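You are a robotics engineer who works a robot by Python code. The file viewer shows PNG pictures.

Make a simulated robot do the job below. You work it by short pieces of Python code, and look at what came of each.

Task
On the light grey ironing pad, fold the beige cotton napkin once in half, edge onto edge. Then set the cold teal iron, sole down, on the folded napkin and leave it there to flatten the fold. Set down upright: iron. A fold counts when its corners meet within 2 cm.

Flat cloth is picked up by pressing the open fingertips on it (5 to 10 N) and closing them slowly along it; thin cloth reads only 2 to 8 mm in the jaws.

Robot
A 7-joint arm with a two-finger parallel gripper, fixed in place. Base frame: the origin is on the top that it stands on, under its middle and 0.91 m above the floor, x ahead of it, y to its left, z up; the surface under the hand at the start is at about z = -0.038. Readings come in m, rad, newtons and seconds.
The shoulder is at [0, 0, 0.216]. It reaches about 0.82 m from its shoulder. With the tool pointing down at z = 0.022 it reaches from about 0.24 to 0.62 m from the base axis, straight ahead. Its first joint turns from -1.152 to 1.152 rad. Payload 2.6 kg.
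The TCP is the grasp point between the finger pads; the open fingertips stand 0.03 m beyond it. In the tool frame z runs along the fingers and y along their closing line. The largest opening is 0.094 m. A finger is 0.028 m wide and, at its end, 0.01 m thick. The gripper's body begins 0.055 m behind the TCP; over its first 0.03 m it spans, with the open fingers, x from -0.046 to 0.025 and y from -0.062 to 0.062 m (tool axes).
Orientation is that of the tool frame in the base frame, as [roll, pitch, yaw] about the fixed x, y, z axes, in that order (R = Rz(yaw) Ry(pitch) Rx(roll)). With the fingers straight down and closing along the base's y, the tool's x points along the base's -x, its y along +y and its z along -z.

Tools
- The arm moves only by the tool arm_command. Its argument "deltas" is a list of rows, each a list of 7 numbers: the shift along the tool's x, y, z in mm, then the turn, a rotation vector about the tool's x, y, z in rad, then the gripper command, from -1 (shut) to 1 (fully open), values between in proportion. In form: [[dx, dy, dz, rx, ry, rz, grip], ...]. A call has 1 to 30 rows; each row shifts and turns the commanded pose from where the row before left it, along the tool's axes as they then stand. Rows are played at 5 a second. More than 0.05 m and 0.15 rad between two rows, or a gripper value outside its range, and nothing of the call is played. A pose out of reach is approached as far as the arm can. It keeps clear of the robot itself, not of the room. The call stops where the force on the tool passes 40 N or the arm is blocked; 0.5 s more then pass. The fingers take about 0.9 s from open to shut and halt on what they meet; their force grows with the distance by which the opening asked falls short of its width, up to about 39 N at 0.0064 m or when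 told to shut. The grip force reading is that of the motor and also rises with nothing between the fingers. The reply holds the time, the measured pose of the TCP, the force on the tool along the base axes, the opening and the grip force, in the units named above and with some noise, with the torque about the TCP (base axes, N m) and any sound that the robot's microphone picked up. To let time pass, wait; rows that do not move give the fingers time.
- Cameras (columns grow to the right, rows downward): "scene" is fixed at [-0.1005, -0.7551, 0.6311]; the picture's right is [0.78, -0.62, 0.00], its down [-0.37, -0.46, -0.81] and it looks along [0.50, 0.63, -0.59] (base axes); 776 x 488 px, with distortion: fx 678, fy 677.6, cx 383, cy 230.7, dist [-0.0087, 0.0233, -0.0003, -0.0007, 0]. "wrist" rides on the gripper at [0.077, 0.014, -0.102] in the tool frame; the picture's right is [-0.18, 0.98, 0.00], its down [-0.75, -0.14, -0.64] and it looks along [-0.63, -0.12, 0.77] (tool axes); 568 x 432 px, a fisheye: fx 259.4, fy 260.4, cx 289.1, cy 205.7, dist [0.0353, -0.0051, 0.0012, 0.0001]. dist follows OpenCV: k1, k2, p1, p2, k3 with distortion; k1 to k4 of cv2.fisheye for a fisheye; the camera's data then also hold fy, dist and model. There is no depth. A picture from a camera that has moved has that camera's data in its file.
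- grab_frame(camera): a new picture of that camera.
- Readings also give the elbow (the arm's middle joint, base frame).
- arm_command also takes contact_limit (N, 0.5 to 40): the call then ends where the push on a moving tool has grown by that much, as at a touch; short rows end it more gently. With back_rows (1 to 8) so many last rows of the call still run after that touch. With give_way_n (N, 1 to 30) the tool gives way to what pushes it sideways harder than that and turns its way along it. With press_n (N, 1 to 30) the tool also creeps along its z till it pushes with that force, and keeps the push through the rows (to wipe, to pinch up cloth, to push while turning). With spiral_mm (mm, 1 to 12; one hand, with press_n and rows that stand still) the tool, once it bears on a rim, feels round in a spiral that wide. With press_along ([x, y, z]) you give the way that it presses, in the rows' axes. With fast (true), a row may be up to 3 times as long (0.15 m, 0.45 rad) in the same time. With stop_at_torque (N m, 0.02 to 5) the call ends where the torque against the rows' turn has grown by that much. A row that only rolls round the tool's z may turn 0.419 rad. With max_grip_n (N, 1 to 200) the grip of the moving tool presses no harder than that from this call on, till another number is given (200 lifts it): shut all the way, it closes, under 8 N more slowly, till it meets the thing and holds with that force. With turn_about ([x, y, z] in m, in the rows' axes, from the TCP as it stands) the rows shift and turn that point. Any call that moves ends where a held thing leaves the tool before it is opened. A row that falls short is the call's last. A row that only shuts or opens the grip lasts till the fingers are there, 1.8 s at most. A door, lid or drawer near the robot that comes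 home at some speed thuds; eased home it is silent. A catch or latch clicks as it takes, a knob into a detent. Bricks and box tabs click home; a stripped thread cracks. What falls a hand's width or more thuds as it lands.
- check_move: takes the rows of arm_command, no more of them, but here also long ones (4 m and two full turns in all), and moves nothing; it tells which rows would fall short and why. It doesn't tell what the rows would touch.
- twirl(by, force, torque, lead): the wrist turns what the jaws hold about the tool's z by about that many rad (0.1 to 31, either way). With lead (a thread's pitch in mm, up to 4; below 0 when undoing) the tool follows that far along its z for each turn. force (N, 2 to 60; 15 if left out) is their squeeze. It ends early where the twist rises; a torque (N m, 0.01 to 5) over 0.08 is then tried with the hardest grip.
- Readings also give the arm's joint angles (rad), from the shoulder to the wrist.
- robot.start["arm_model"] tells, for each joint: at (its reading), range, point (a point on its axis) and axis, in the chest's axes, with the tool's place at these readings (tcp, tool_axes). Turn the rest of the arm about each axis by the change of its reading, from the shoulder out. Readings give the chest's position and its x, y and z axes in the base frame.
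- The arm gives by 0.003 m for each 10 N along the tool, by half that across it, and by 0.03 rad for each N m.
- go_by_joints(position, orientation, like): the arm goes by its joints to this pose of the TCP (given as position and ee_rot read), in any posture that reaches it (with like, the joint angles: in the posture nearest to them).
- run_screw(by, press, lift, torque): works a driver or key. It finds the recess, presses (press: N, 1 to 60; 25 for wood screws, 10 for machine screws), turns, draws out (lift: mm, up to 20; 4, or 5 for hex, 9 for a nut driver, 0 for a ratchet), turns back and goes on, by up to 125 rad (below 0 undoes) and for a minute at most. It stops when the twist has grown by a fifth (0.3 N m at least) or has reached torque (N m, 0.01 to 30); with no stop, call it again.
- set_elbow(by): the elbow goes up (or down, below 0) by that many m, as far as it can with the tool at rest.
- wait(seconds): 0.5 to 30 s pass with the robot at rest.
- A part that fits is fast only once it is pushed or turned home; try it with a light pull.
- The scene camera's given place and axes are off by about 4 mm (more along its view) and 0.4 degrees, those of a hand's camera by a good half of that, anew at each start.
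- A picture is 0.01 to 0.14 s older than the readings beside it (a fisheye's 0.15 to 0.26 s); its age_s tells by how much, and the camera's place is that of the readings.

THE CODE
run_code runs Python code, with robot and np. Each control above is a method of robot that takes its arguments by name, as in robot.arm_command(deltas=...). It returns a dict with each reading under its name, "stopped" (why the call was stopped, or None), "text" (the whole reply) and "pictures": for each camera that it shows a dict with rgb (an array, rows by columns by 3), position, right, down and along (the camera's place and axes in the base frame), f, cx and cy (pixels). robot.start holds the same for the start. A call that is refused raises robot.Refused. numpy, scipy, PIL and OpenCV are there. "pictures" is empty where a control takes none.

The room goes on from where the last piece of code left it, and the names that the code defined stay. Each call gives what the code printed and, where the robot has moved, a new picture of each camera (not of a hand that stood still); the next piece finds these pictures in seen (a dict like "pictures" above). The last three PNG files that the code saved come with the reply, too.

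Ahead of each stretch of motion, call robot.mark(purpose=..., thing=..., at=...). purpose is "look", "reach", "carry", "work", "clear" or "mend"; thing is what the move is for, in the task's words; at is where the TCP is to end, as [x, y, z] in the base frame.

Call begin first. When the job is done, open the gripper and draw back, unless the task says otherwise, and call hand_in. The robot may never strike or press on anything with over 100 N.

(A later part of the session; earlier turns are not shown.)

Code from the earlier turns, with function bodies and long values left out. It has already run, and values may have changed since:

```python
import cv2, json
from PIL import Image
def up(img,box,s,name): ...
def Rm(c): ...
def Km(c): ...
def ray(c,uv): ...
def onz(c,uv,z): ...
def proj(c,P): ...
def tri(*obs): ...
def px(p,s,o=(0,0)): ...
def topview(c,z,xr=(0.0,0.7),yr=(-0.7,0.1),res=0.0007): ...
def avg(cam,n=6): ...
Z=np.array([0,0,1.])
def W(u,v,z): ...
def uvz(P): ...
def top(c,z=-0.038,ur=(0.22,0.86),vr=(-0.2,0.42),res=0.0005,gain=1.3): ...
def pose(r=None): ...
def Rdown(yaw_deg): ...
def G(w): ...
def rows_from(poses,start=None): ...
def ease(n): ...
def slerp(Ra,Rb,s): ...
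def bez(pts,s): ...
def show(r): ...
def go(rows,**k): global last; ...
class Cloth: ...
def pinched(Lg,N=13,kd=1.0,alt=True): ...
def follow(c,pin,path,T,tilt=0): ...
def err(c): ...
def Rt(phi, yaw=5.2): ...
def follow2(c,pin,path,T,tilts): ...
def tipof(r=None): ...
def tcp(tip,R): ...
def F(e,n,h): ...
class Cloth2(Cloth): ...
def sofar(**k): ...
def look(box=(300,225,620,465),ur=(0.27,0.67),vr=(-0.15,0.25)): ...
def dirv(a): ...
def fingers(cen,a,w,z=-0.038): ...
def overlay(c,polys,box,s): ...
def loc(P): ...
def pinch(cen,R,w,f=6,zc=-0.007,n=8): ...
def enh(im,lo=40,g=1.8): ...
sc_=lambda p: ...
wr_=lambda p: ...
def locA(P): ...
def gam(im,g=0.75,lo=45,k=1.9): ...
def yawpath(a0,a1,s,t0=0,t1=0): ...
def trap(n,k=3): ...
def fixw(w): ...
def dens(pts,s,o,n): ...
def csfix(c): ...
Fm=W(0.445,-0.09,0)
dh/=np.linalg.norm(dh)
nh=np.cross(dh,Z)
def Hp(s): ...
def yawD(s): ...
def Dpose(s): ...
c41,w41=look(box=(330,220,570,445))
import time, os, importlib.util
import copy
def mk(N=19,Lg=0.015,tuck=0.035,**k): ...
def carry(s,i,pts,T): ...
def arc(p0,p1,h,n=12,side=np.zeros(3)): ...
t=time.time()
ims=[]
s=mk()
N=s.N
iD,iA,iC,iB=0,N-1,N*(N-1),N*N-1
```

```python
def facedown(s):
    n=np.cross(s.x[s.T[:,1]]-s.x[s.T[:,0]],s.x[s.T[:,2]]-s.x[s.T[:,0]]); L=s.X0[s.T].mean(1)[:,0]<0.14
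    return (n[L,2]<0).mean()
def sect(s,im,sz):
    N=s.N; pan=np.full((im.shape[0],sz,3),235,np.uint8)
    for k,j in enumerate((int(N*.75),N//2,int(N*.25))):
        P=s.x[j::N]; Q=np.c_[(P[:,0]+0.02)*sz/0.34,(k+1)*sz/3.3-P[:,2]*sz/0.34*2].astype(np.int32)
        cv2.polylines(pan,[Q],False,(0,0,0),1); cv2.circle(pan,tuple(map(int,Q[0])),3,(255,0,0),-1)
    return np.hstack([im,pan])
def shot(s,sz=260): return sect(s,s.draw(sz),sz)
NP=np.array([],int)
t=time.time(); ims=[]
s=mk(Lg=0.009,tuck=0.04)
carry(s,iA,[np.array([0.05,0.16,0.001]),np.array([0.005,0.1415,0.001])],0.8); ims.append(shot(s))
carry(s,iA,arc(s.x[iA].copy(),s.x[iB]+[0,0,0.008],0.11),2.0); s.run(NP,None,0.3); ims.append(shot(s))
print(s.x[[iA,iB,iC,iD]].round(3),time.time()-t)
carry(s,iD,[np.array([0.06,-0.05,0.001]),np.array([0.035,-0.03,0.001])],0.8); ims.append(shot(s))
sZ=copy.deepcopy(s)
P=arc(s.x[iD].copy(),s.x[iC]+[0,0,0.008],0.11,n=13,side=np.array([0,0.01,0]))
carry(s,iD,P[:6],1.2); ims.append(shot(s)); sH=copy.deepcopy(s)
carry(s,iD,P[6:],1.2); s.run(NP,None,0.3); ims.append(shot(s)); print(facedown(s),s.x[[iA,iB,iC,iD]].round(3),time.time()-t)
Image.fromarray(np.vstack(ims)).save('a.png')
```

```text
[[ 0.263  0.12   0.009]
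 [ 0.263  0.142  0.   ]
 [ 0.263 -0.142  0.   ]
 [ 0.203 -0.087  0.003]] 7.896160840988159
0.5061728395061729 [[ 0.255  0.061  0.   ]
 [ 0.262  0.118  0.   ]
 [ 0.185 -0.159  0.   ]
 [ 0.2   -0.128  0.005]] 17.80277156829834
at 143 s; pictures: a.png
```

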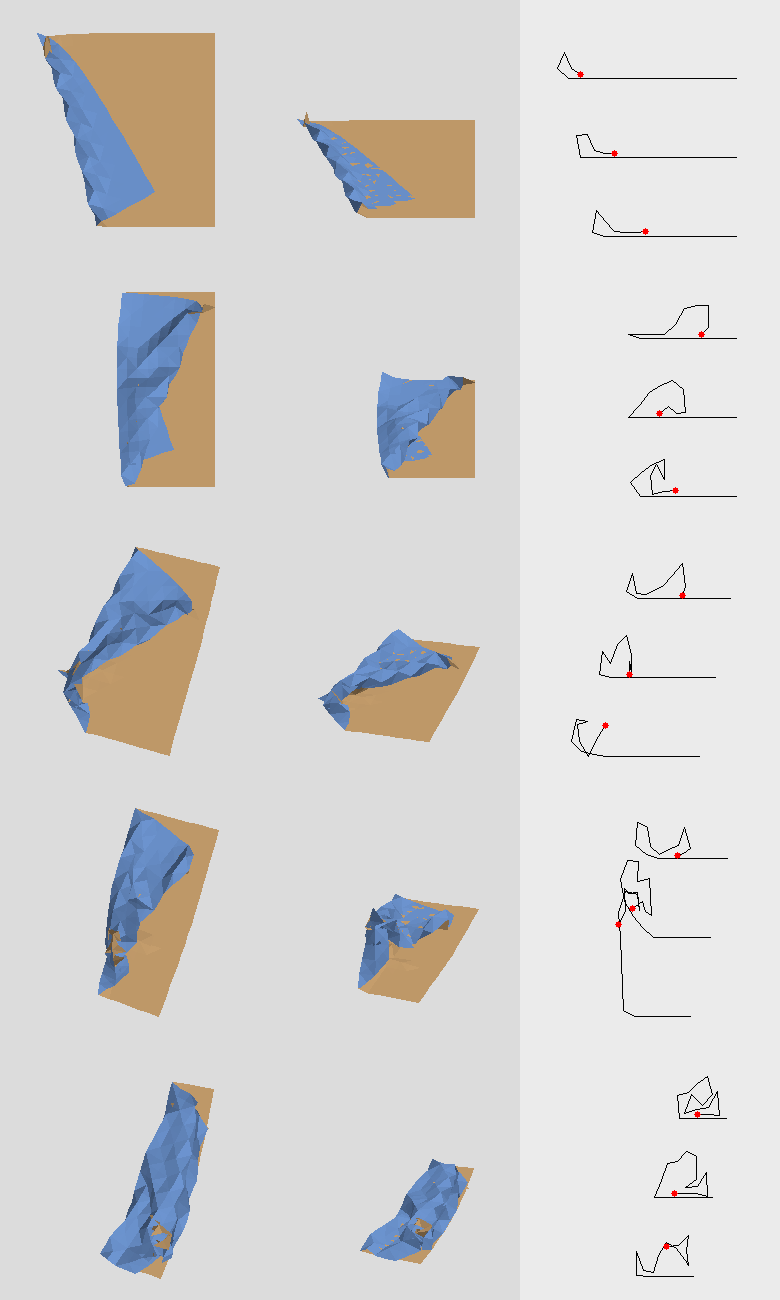

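```python
def Hp(s):
    th=np.pi*s
    al=np.interp(s,[.5,.65,.8,1],[0.066,0.072,0.068,0.053]); r=np.interp(s,[.5,.65,.8,1],[0.099,0.104,0.106,0.111])
    return Fm+dh*al+r*(-np.cos(th)*nh+np.sin(th)*Z)
robot.mark(purpose='work',thing='beige cotton napkin',at=list(map(float,Dpose(0.85)[0])))
go(rows_from([Dpose(s) for s in np.linspace(0.5,0.85,14)[1:]]))
c42,w42=look(box=(370,220,610,445))
```

```text
stopped None t 145.7 uvz [ 0.5667 -0.0613  0.0417] rot [-3.137, 0.007, -1.344] F [0.0, -0.1, 0.3] M [-0.02, -0.03, 0.02] w 0.0021 gf 26.0 q [0.394, 1.337, -1.225, 1.0, 0.668, 1.71, 2.639]
  > joints allow a turn about the tool's z of: [0.524, -6.283]
at 146 s; pictures: scene, wrist, a.png, b.png, c.png
```

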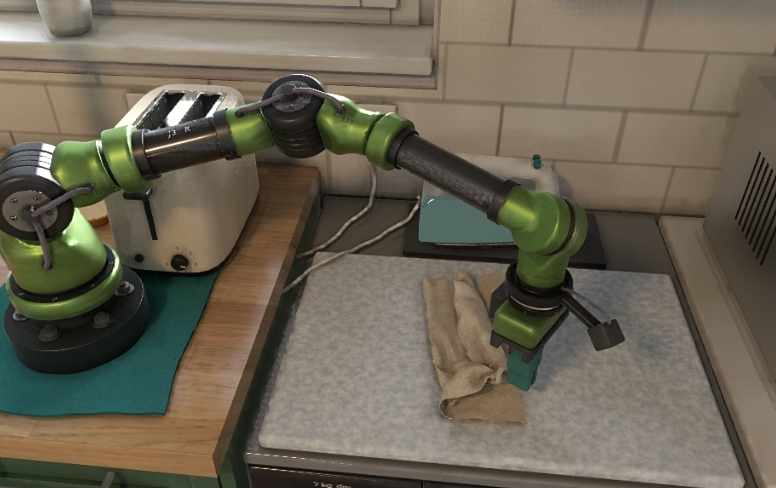

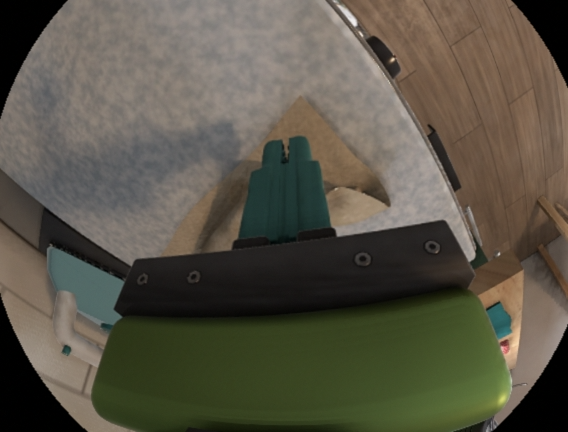

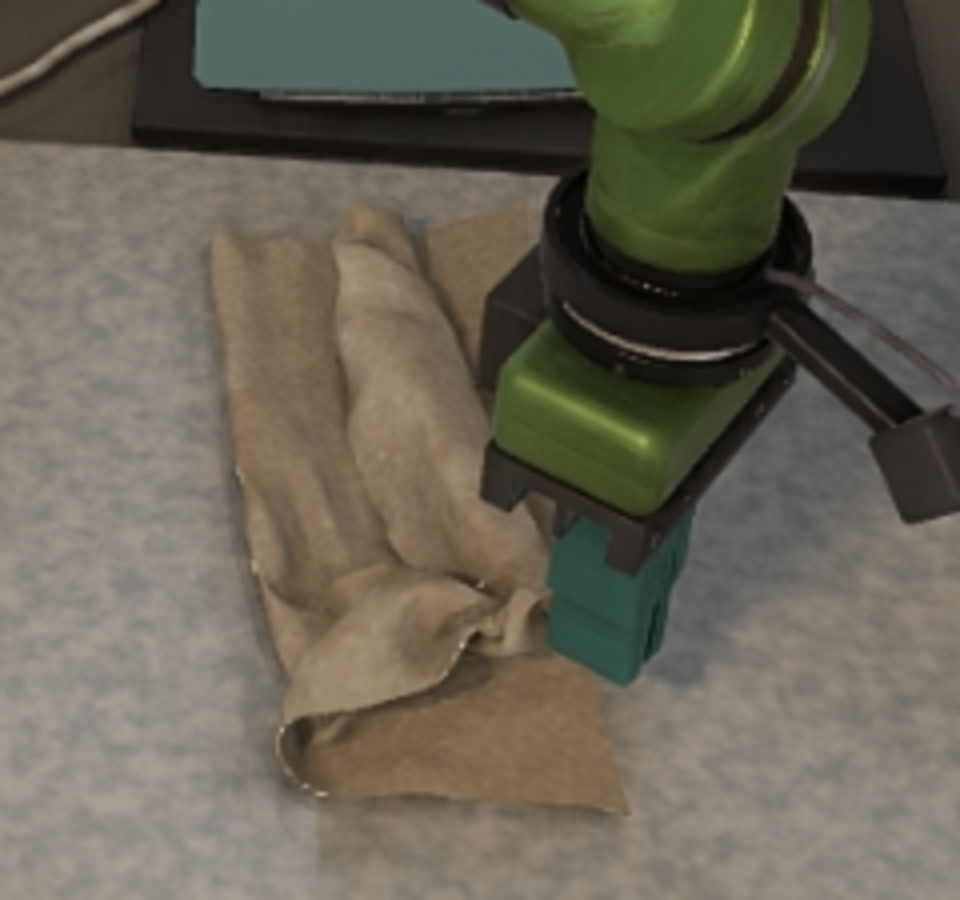

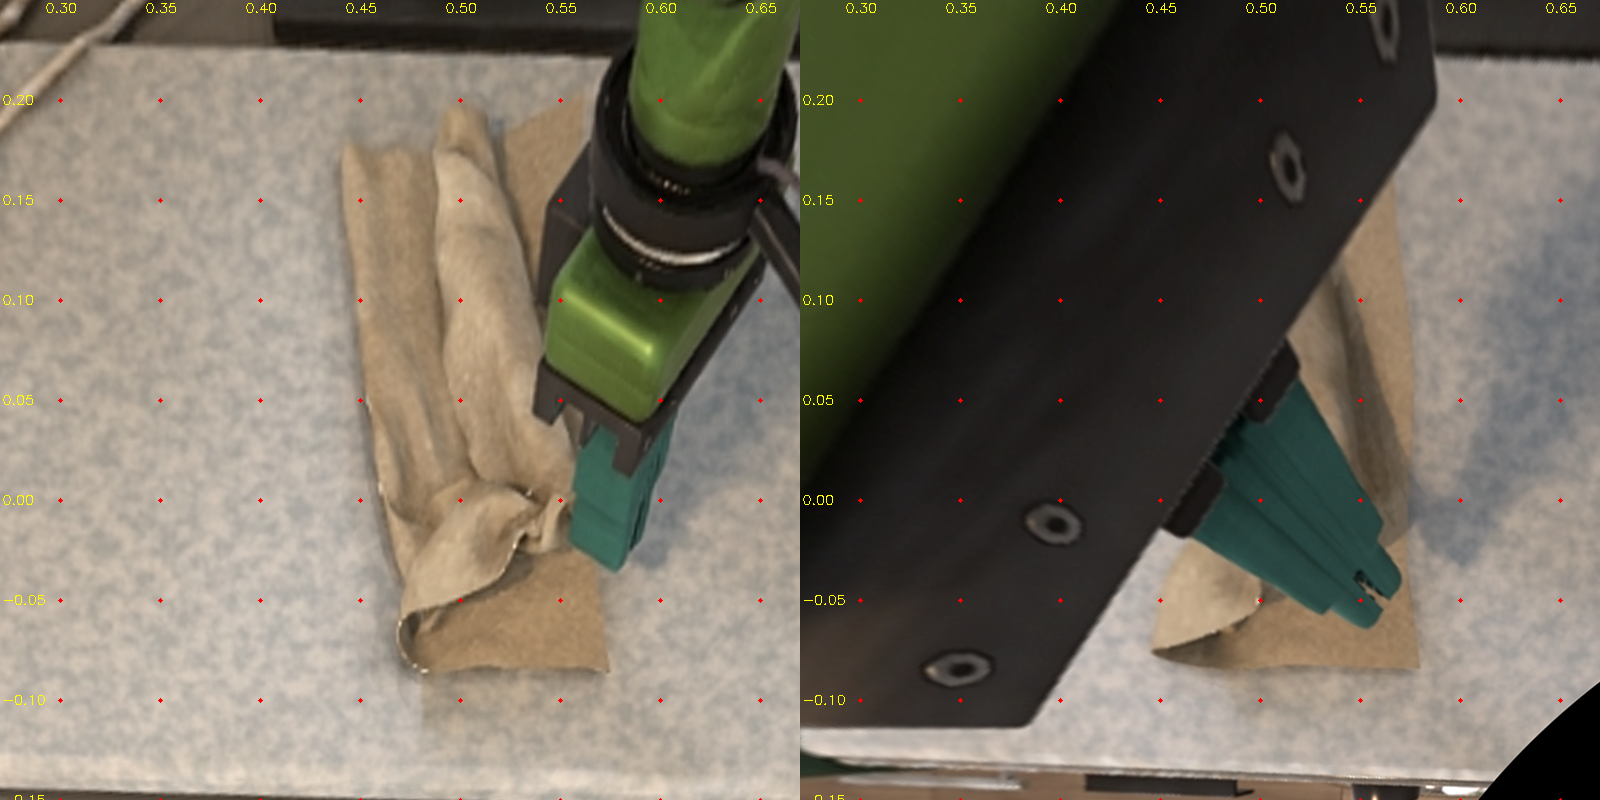

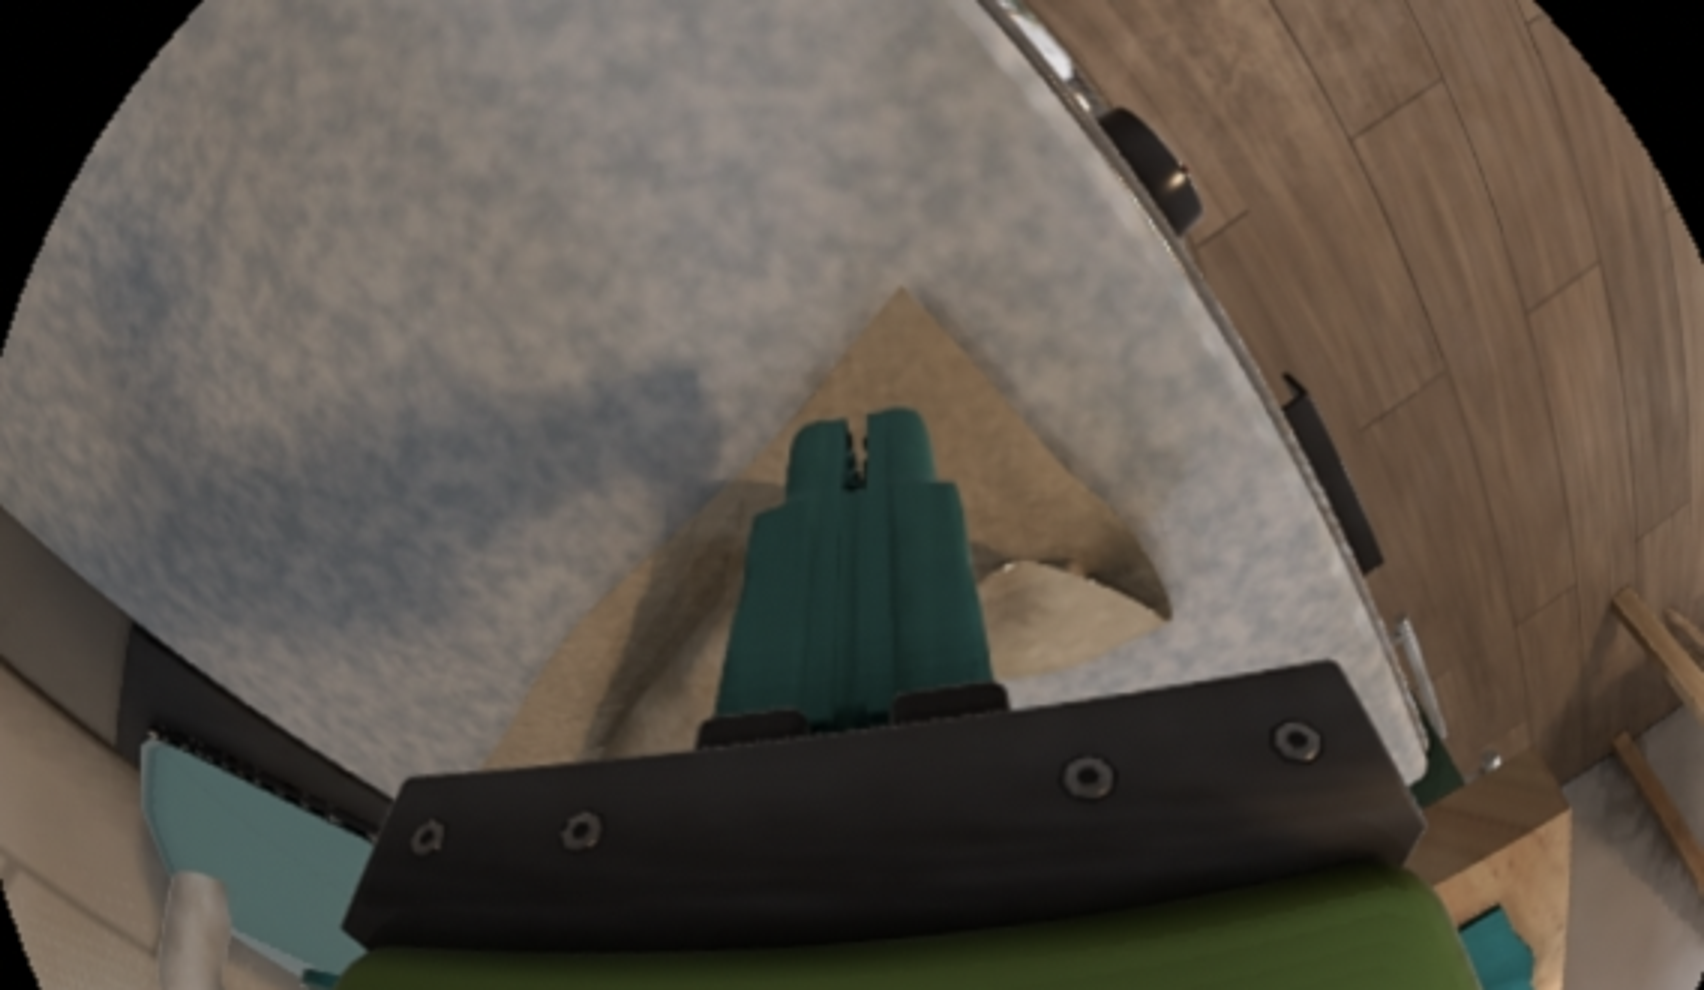

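```python
c42=avg('scene',16)
up(gam(c42['rgb']),(430,330,545,430),12,'a.png'); up(gam(c42['rgb']),(415,260,530,360),12,'b.png')
```

```text
at 146 s; pictures: a.png, b.png
```

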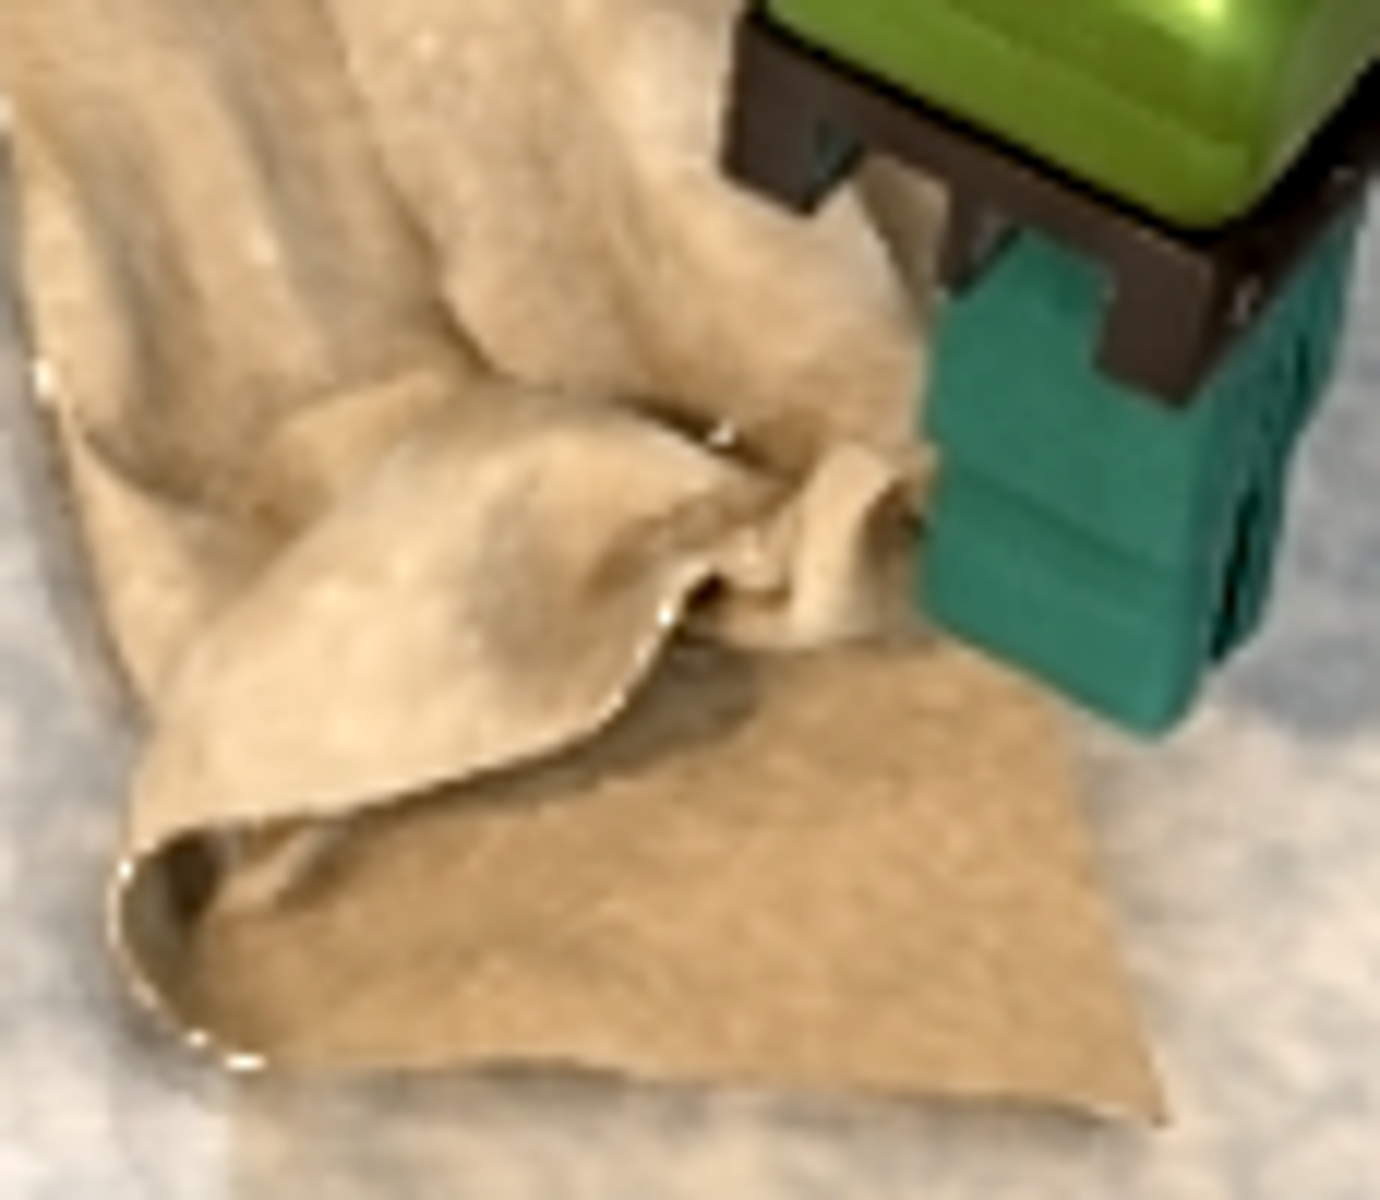

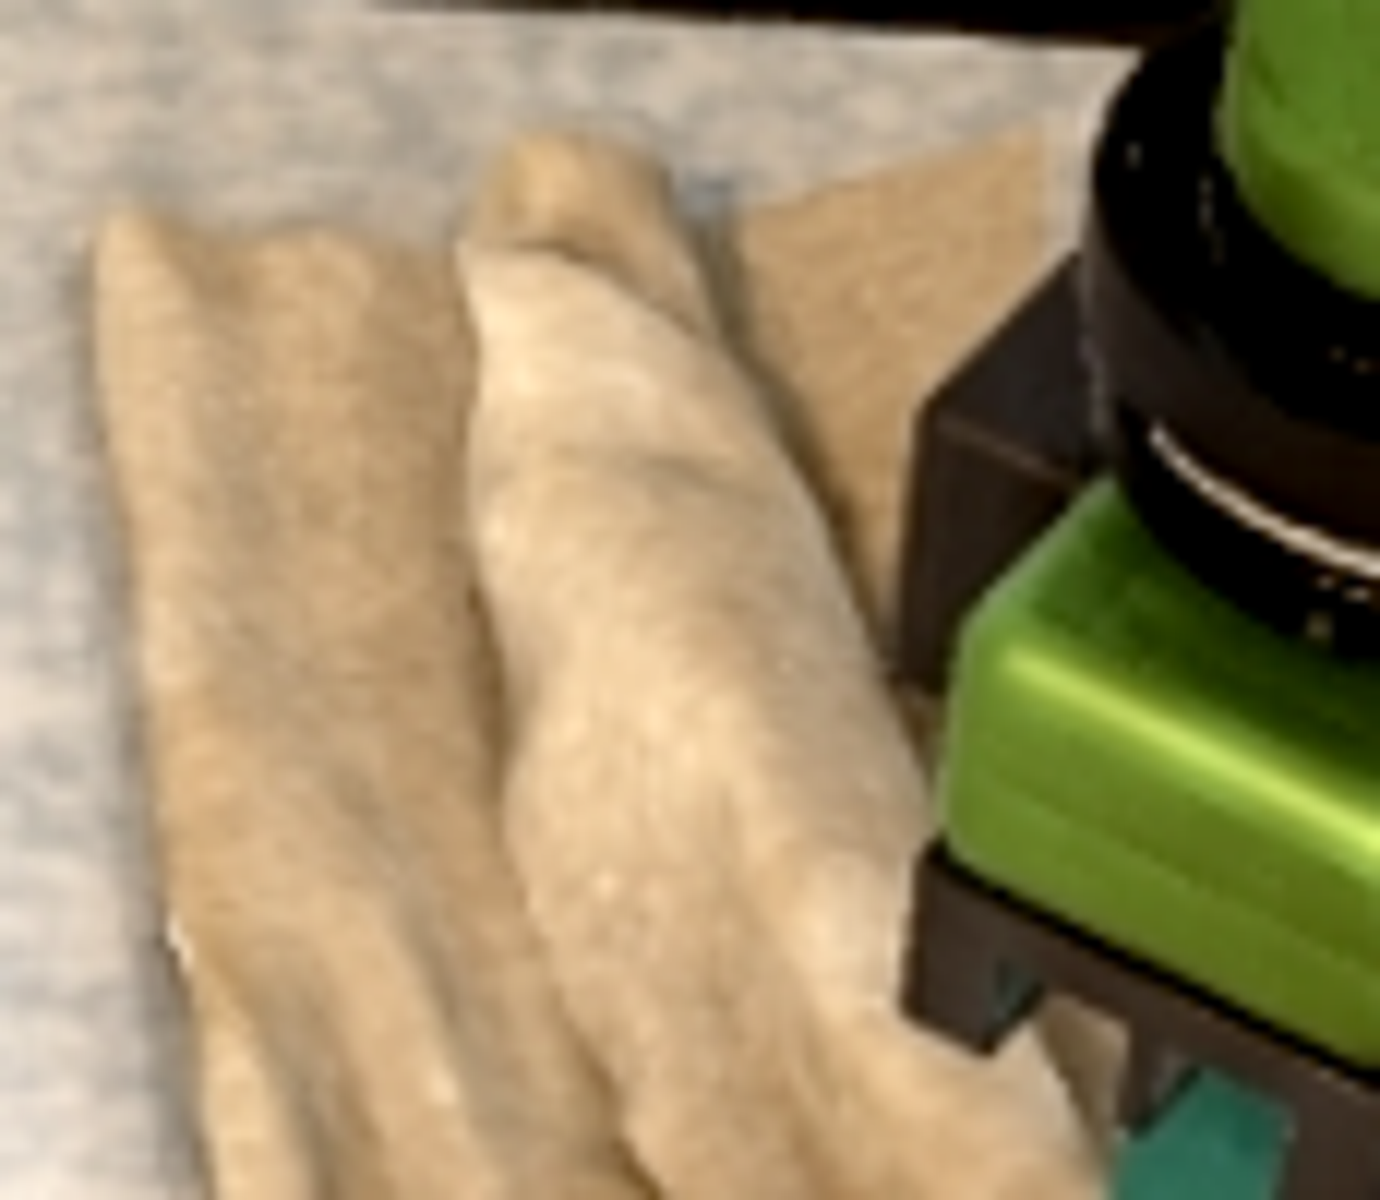

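```python
p,R=pose(); q=W(0.578,-0.082,0.001); Rq=Rt(0,-308)
robot.mark(purpose='work',thing='beige cotton napkin',at=list(map(float,q)))
go(rows_from([(bez([p,q*[1,1,0]+Z*0.022,q],s),yawpath(-303.4,-308,s),-1) for s in ease(7)]))
p,R=pose(); q=W(0.545,-0.03,0.075)
robot.mark(purpose='clear',thing='beige cotton napkin',at=list(map(float,q)))
rows=[(p,R,G(0.012))]*3
for s in trap(12,3):
    rows.append((bez([p,p+Z*0.07,q],s),yawpath(-308,-270,max(0,s-0.3)/0.7),G(0.012+0.04*min(1,s*1.5))))
go(rows_from(rows))
c43,w43=look(box=(370,220,610,445))
```

```text
stopped None t 147.4 uvz [ 0.5776 -0.0824  0.003 ] rot [3.14, -0.001, -1.407] F [0.0, -0.2, 0.3] M [-0.01, -0.02, 0.03] w 0.0021 gf 26.8 q [0.476, 1.429, -1.211, 0.895, 0.73, 1.658, 2.735]
  > joints allow a turn about the tool's z of: [0.349, -6.283]
stopped None t 151.2 uvz [ 0.5447 -0.0274  0.0738] rot [-3.142, -0.004, -0.754] F [0.0, -0.5, -0.4] M [-0.03, -0.01, 0.02] w 0.0521 gf 0.0 q [0.271, 1.183, -1.155, 1.175, 0.557, 1.632, 2.1]
  > joints allow a turn about the tool's z of: [1.571, -5.934]
at 151 s; pictures: scene, wrist, a.png, b.png, c.png
```

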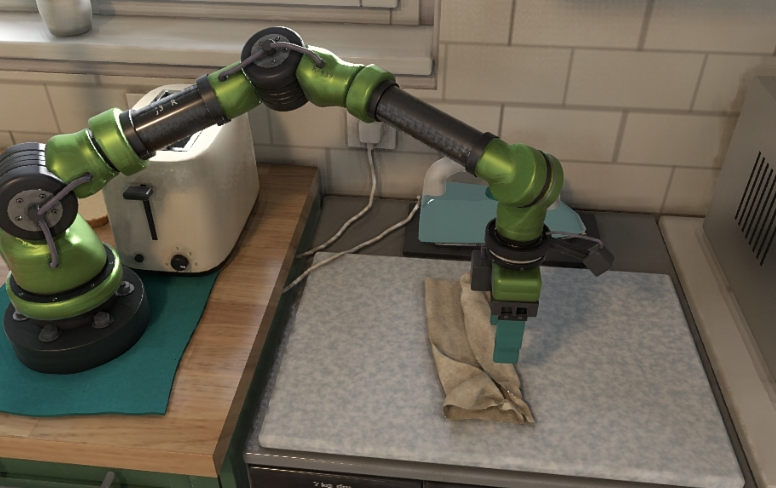

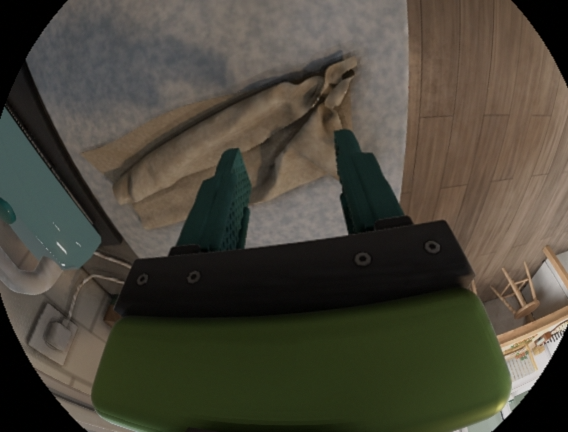

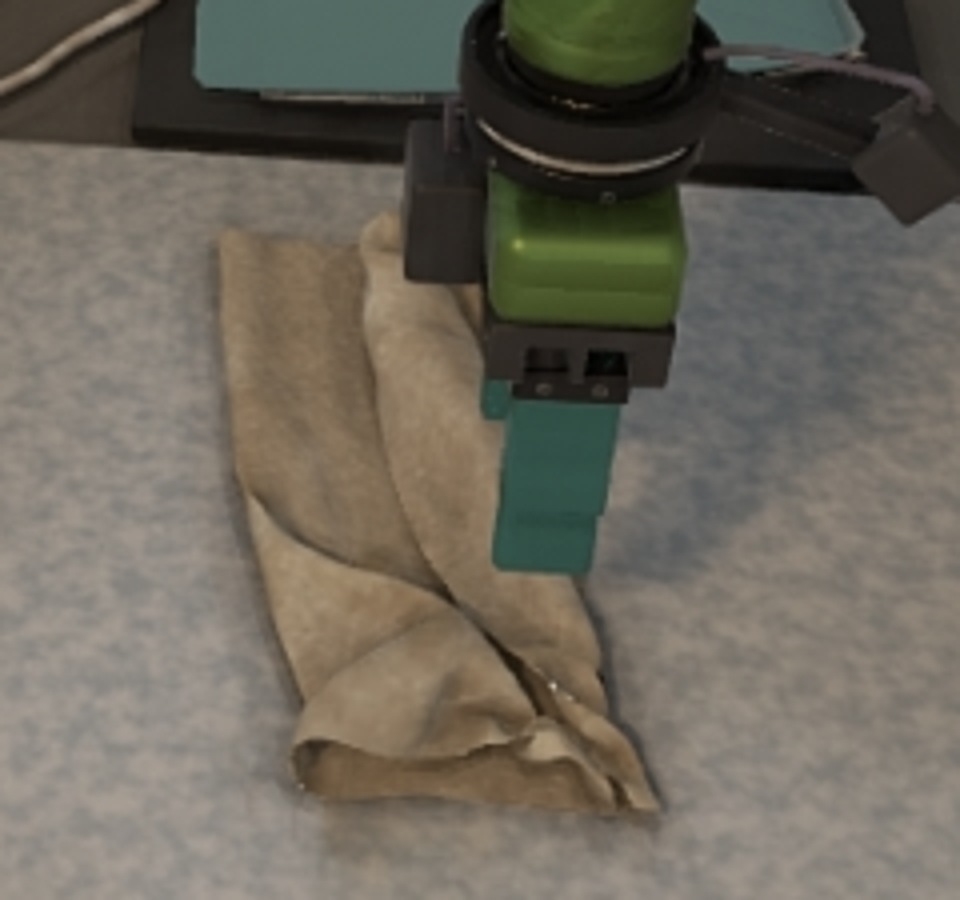

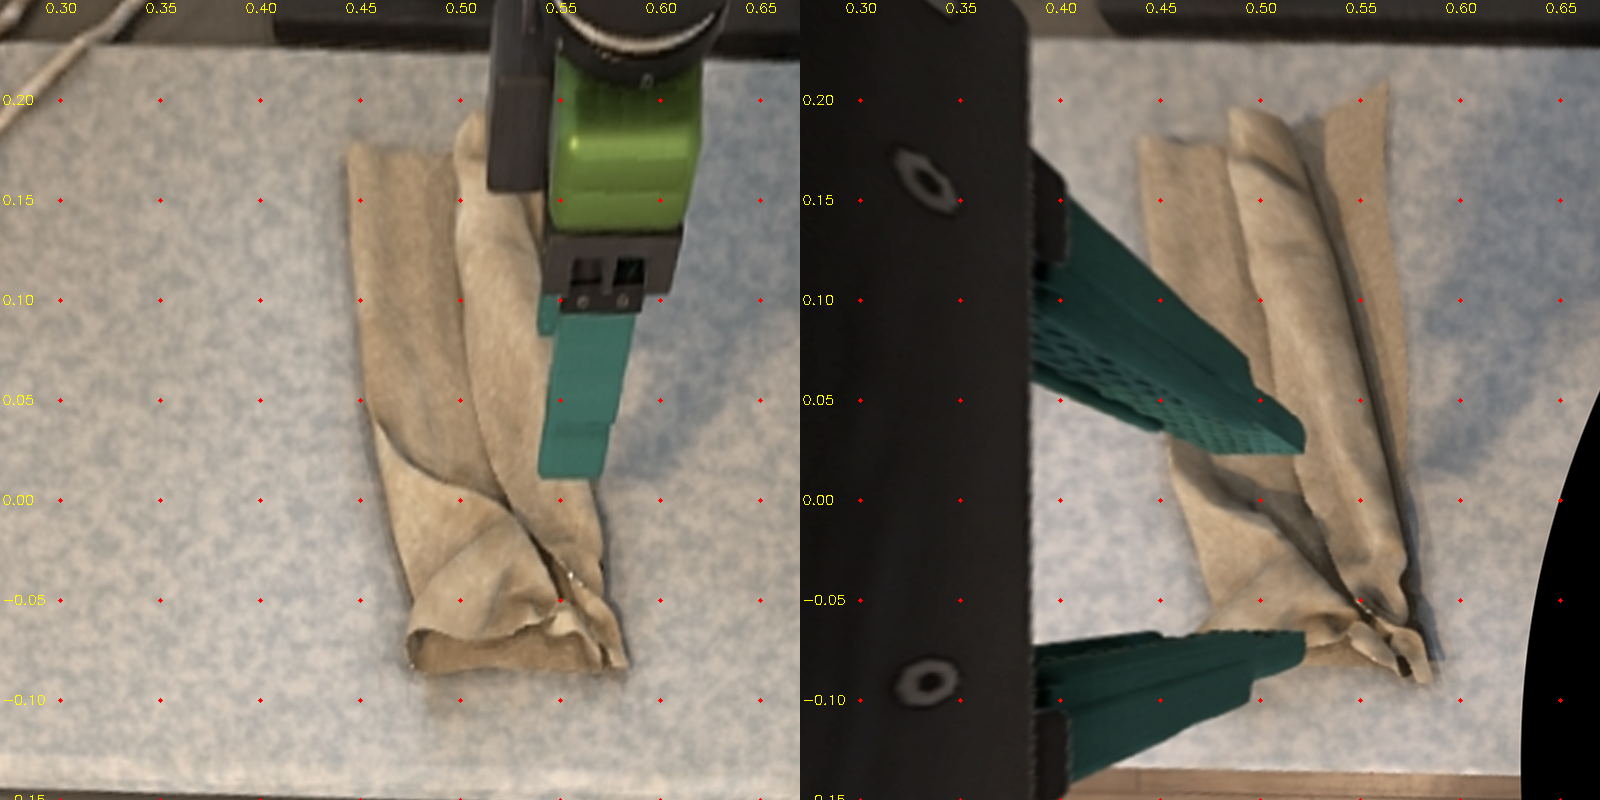

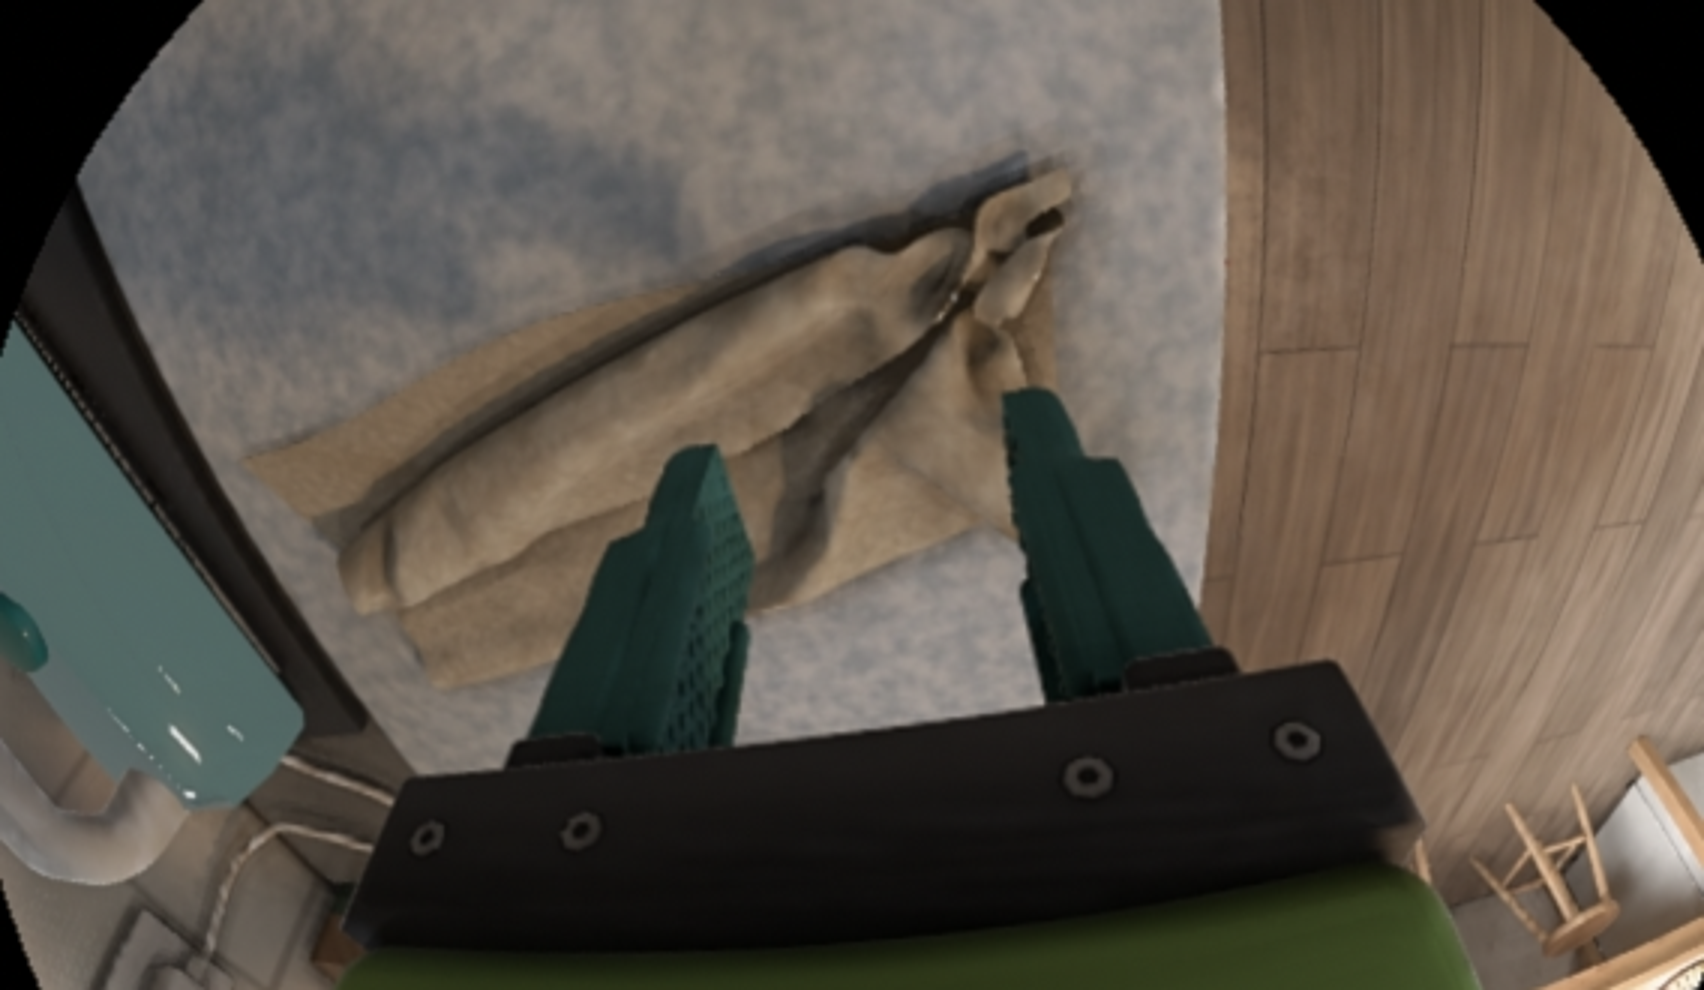

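```python
c43=avg('scene',12); w43=avg('wrist',12)
up(gam(w43['rgb'],lo=35,k=2.2),(70,40,380,240),6,'a.png'); up(gam(c43['rgb']),(415,265,550,435),8,'b.png'); up(gam(w43['rgb'],lo=35,k=2.2),(280,45,370,145),12,'c.png')
```

```text
at 151 s; pictures: a.png, b.png, c.png
```

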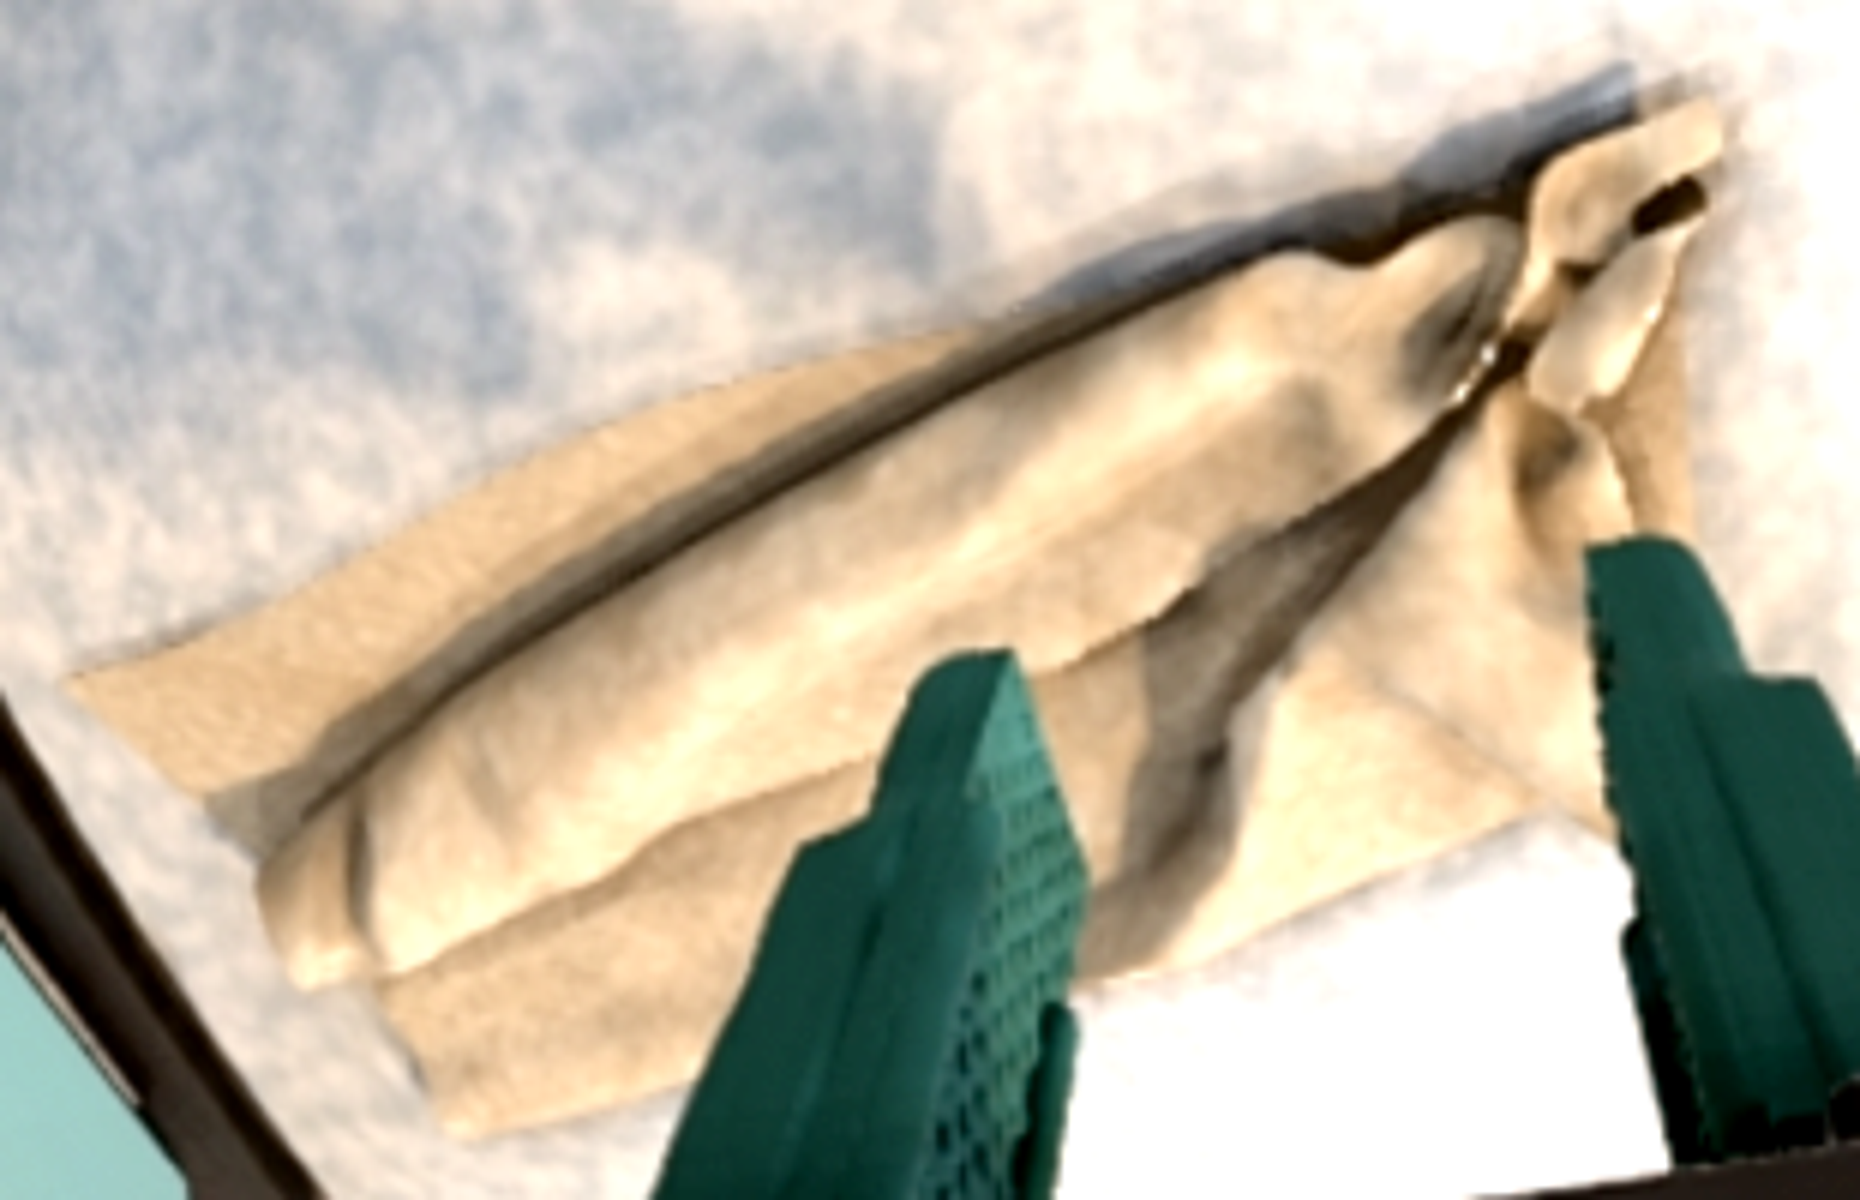

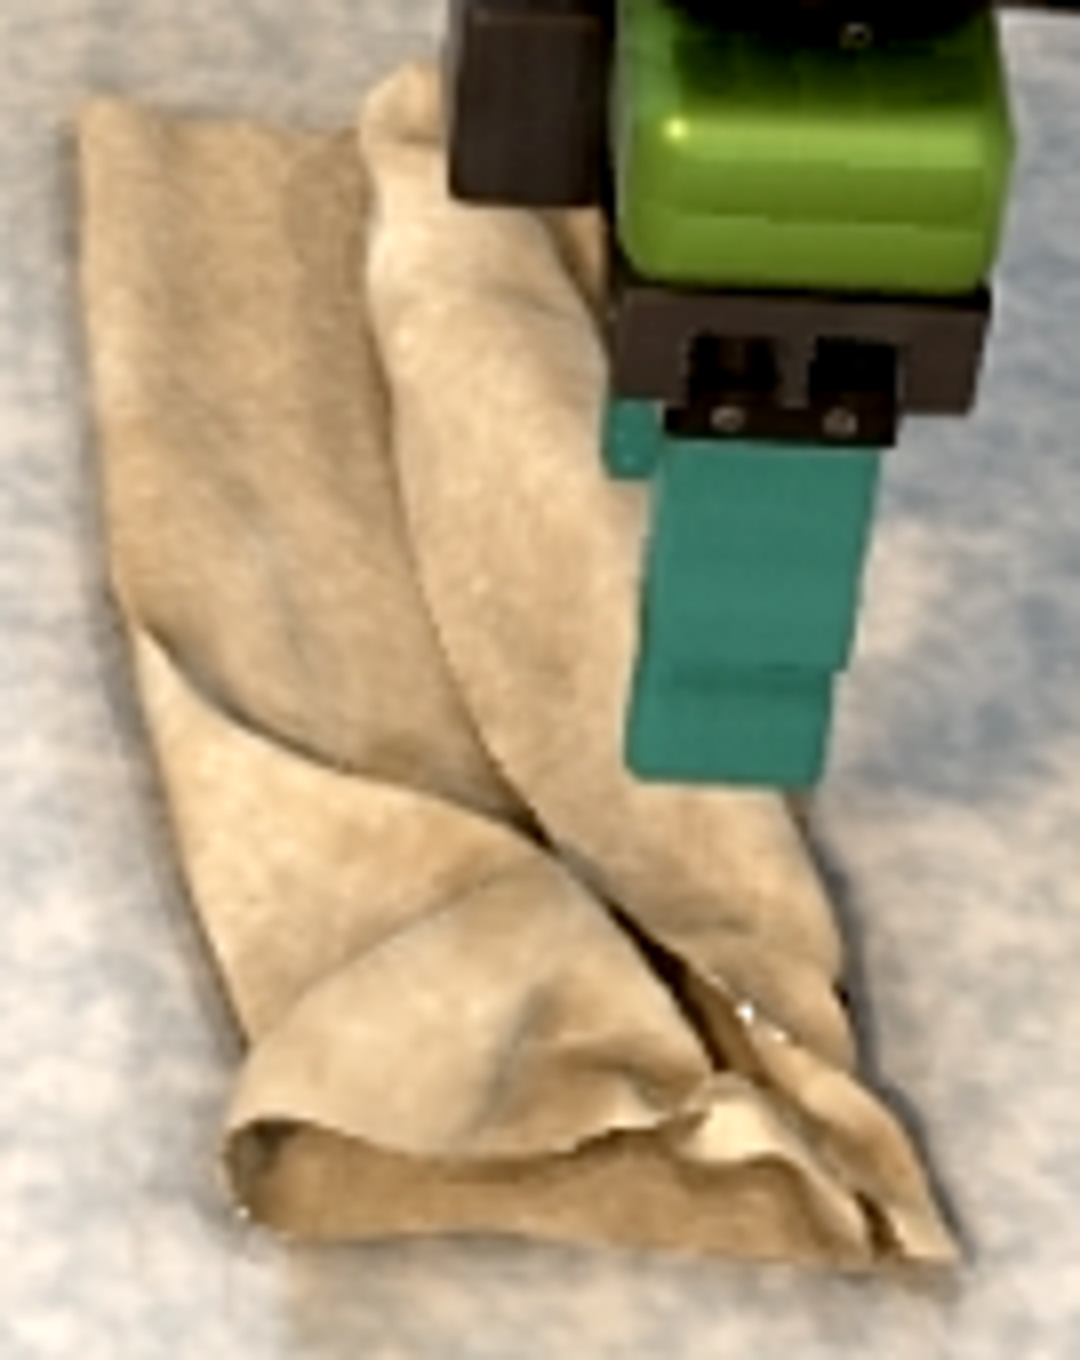

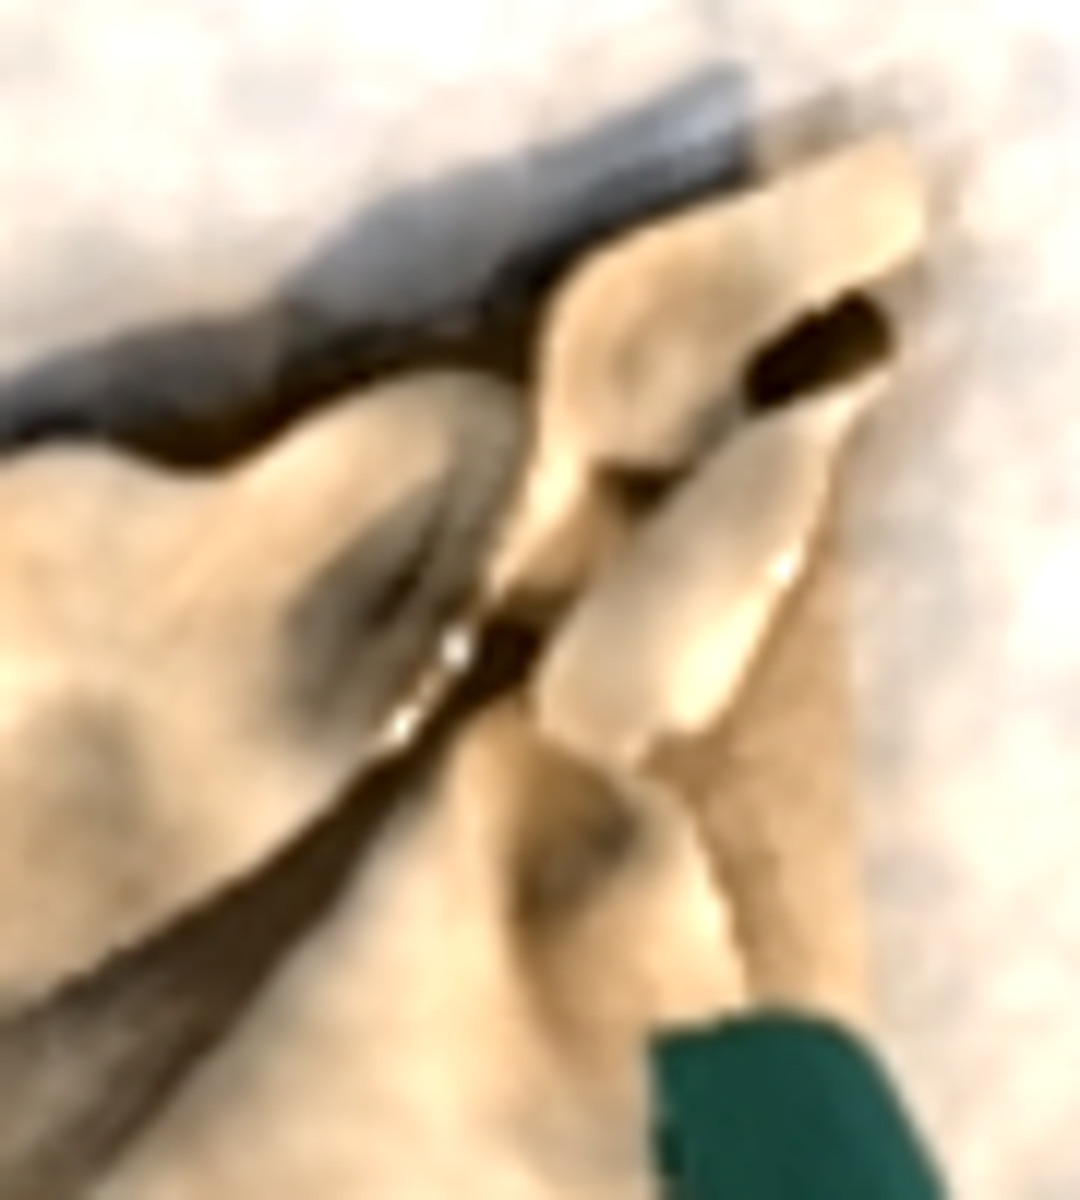

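```python
p,_=pose(); cen=W(0.4865,0.084,0); a=-265; R=Rt(0,a); g=1.0
wf=fixw(w43)
Image.fromarray(overlay(csfix(c43),fingers(cen,a,0.094,z=-0.035),(415,265,550,435),6)).save('a.png')
robot.mark(purpose='mend',thing='beige cotton napkin',at=list(map(float,cen+Z*-0.005)))
ctrl=[p,cen+Z*0.07,cen+Z*0.04,cen+Z*0.007]
go(rows_from([(bez(ctrl,s),yawpath(-270,a,s),G(0.052+0.042*min(1,2*s))) for s in trap(11,2)]+[(cen+Z*0.002,R,g),(cen+Z*-0.001,R,g)]))
go([[0,0,0,0,0,0,g]]*5,press_n=3)
p,R=pose(); q=p+dirv(185)*0.022
robot.mark(purpose='mend',thing='beige cotton napkin',at=list(map(float,q)))
go(rows_from([(p+(q-p)*s,R,g) for s in trap(7,2)]),press_n=3)
c44,w44=look(box=(370,220,610,445))
```

```text
stopped None t 154.3 uvz [ 0.4887  0.0816 -0.0013] rot [3.138, 0.002, -0.67] F [-1.0, -1.1, -0.4] M [-0.02, 0.01, -0.01] w 0.094 gf 0.1 q [-0.068, 1.236, -1.122, 1.48, 0.764, 1.4, 2.161]
  > joints allow a turn about the tool's z of: [1.396, -6.283]
stopped None t 155.6 uvz [ 0.4881  0.0814 -0.0071] rot [3.14, 0.002, -0.67] F [0.1, -0.4, 3.0] M [0.1, -0.02, 0.04] w 0.094 gf 0.1 q [-0.065, 1.246, -1.115, 1.48, 0.775, 1.389, 2.161]
  > mean force: [0.17, 0.18, 0.37]
  > joints allow a turn about the tool's z of: [1.396, -6.283]
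stopped None t 157.5 uvz [ 0.4666  0.0807 -0.0072] rot [-3.14, -0.003, -0.663] F [1.4, -0.7, 2.2] M [0.01, -0.07, 0.0] w 0.094 gf 0.1 q [-0.115, 1.21, -1.115, 1.593, 0.806, 1.34, 2.121]
  > joints allow a turn about the tool's z of: [1.396, -6.283]
at 158 s; pictures: scene, wrist, a.png, b.png, c.png
```

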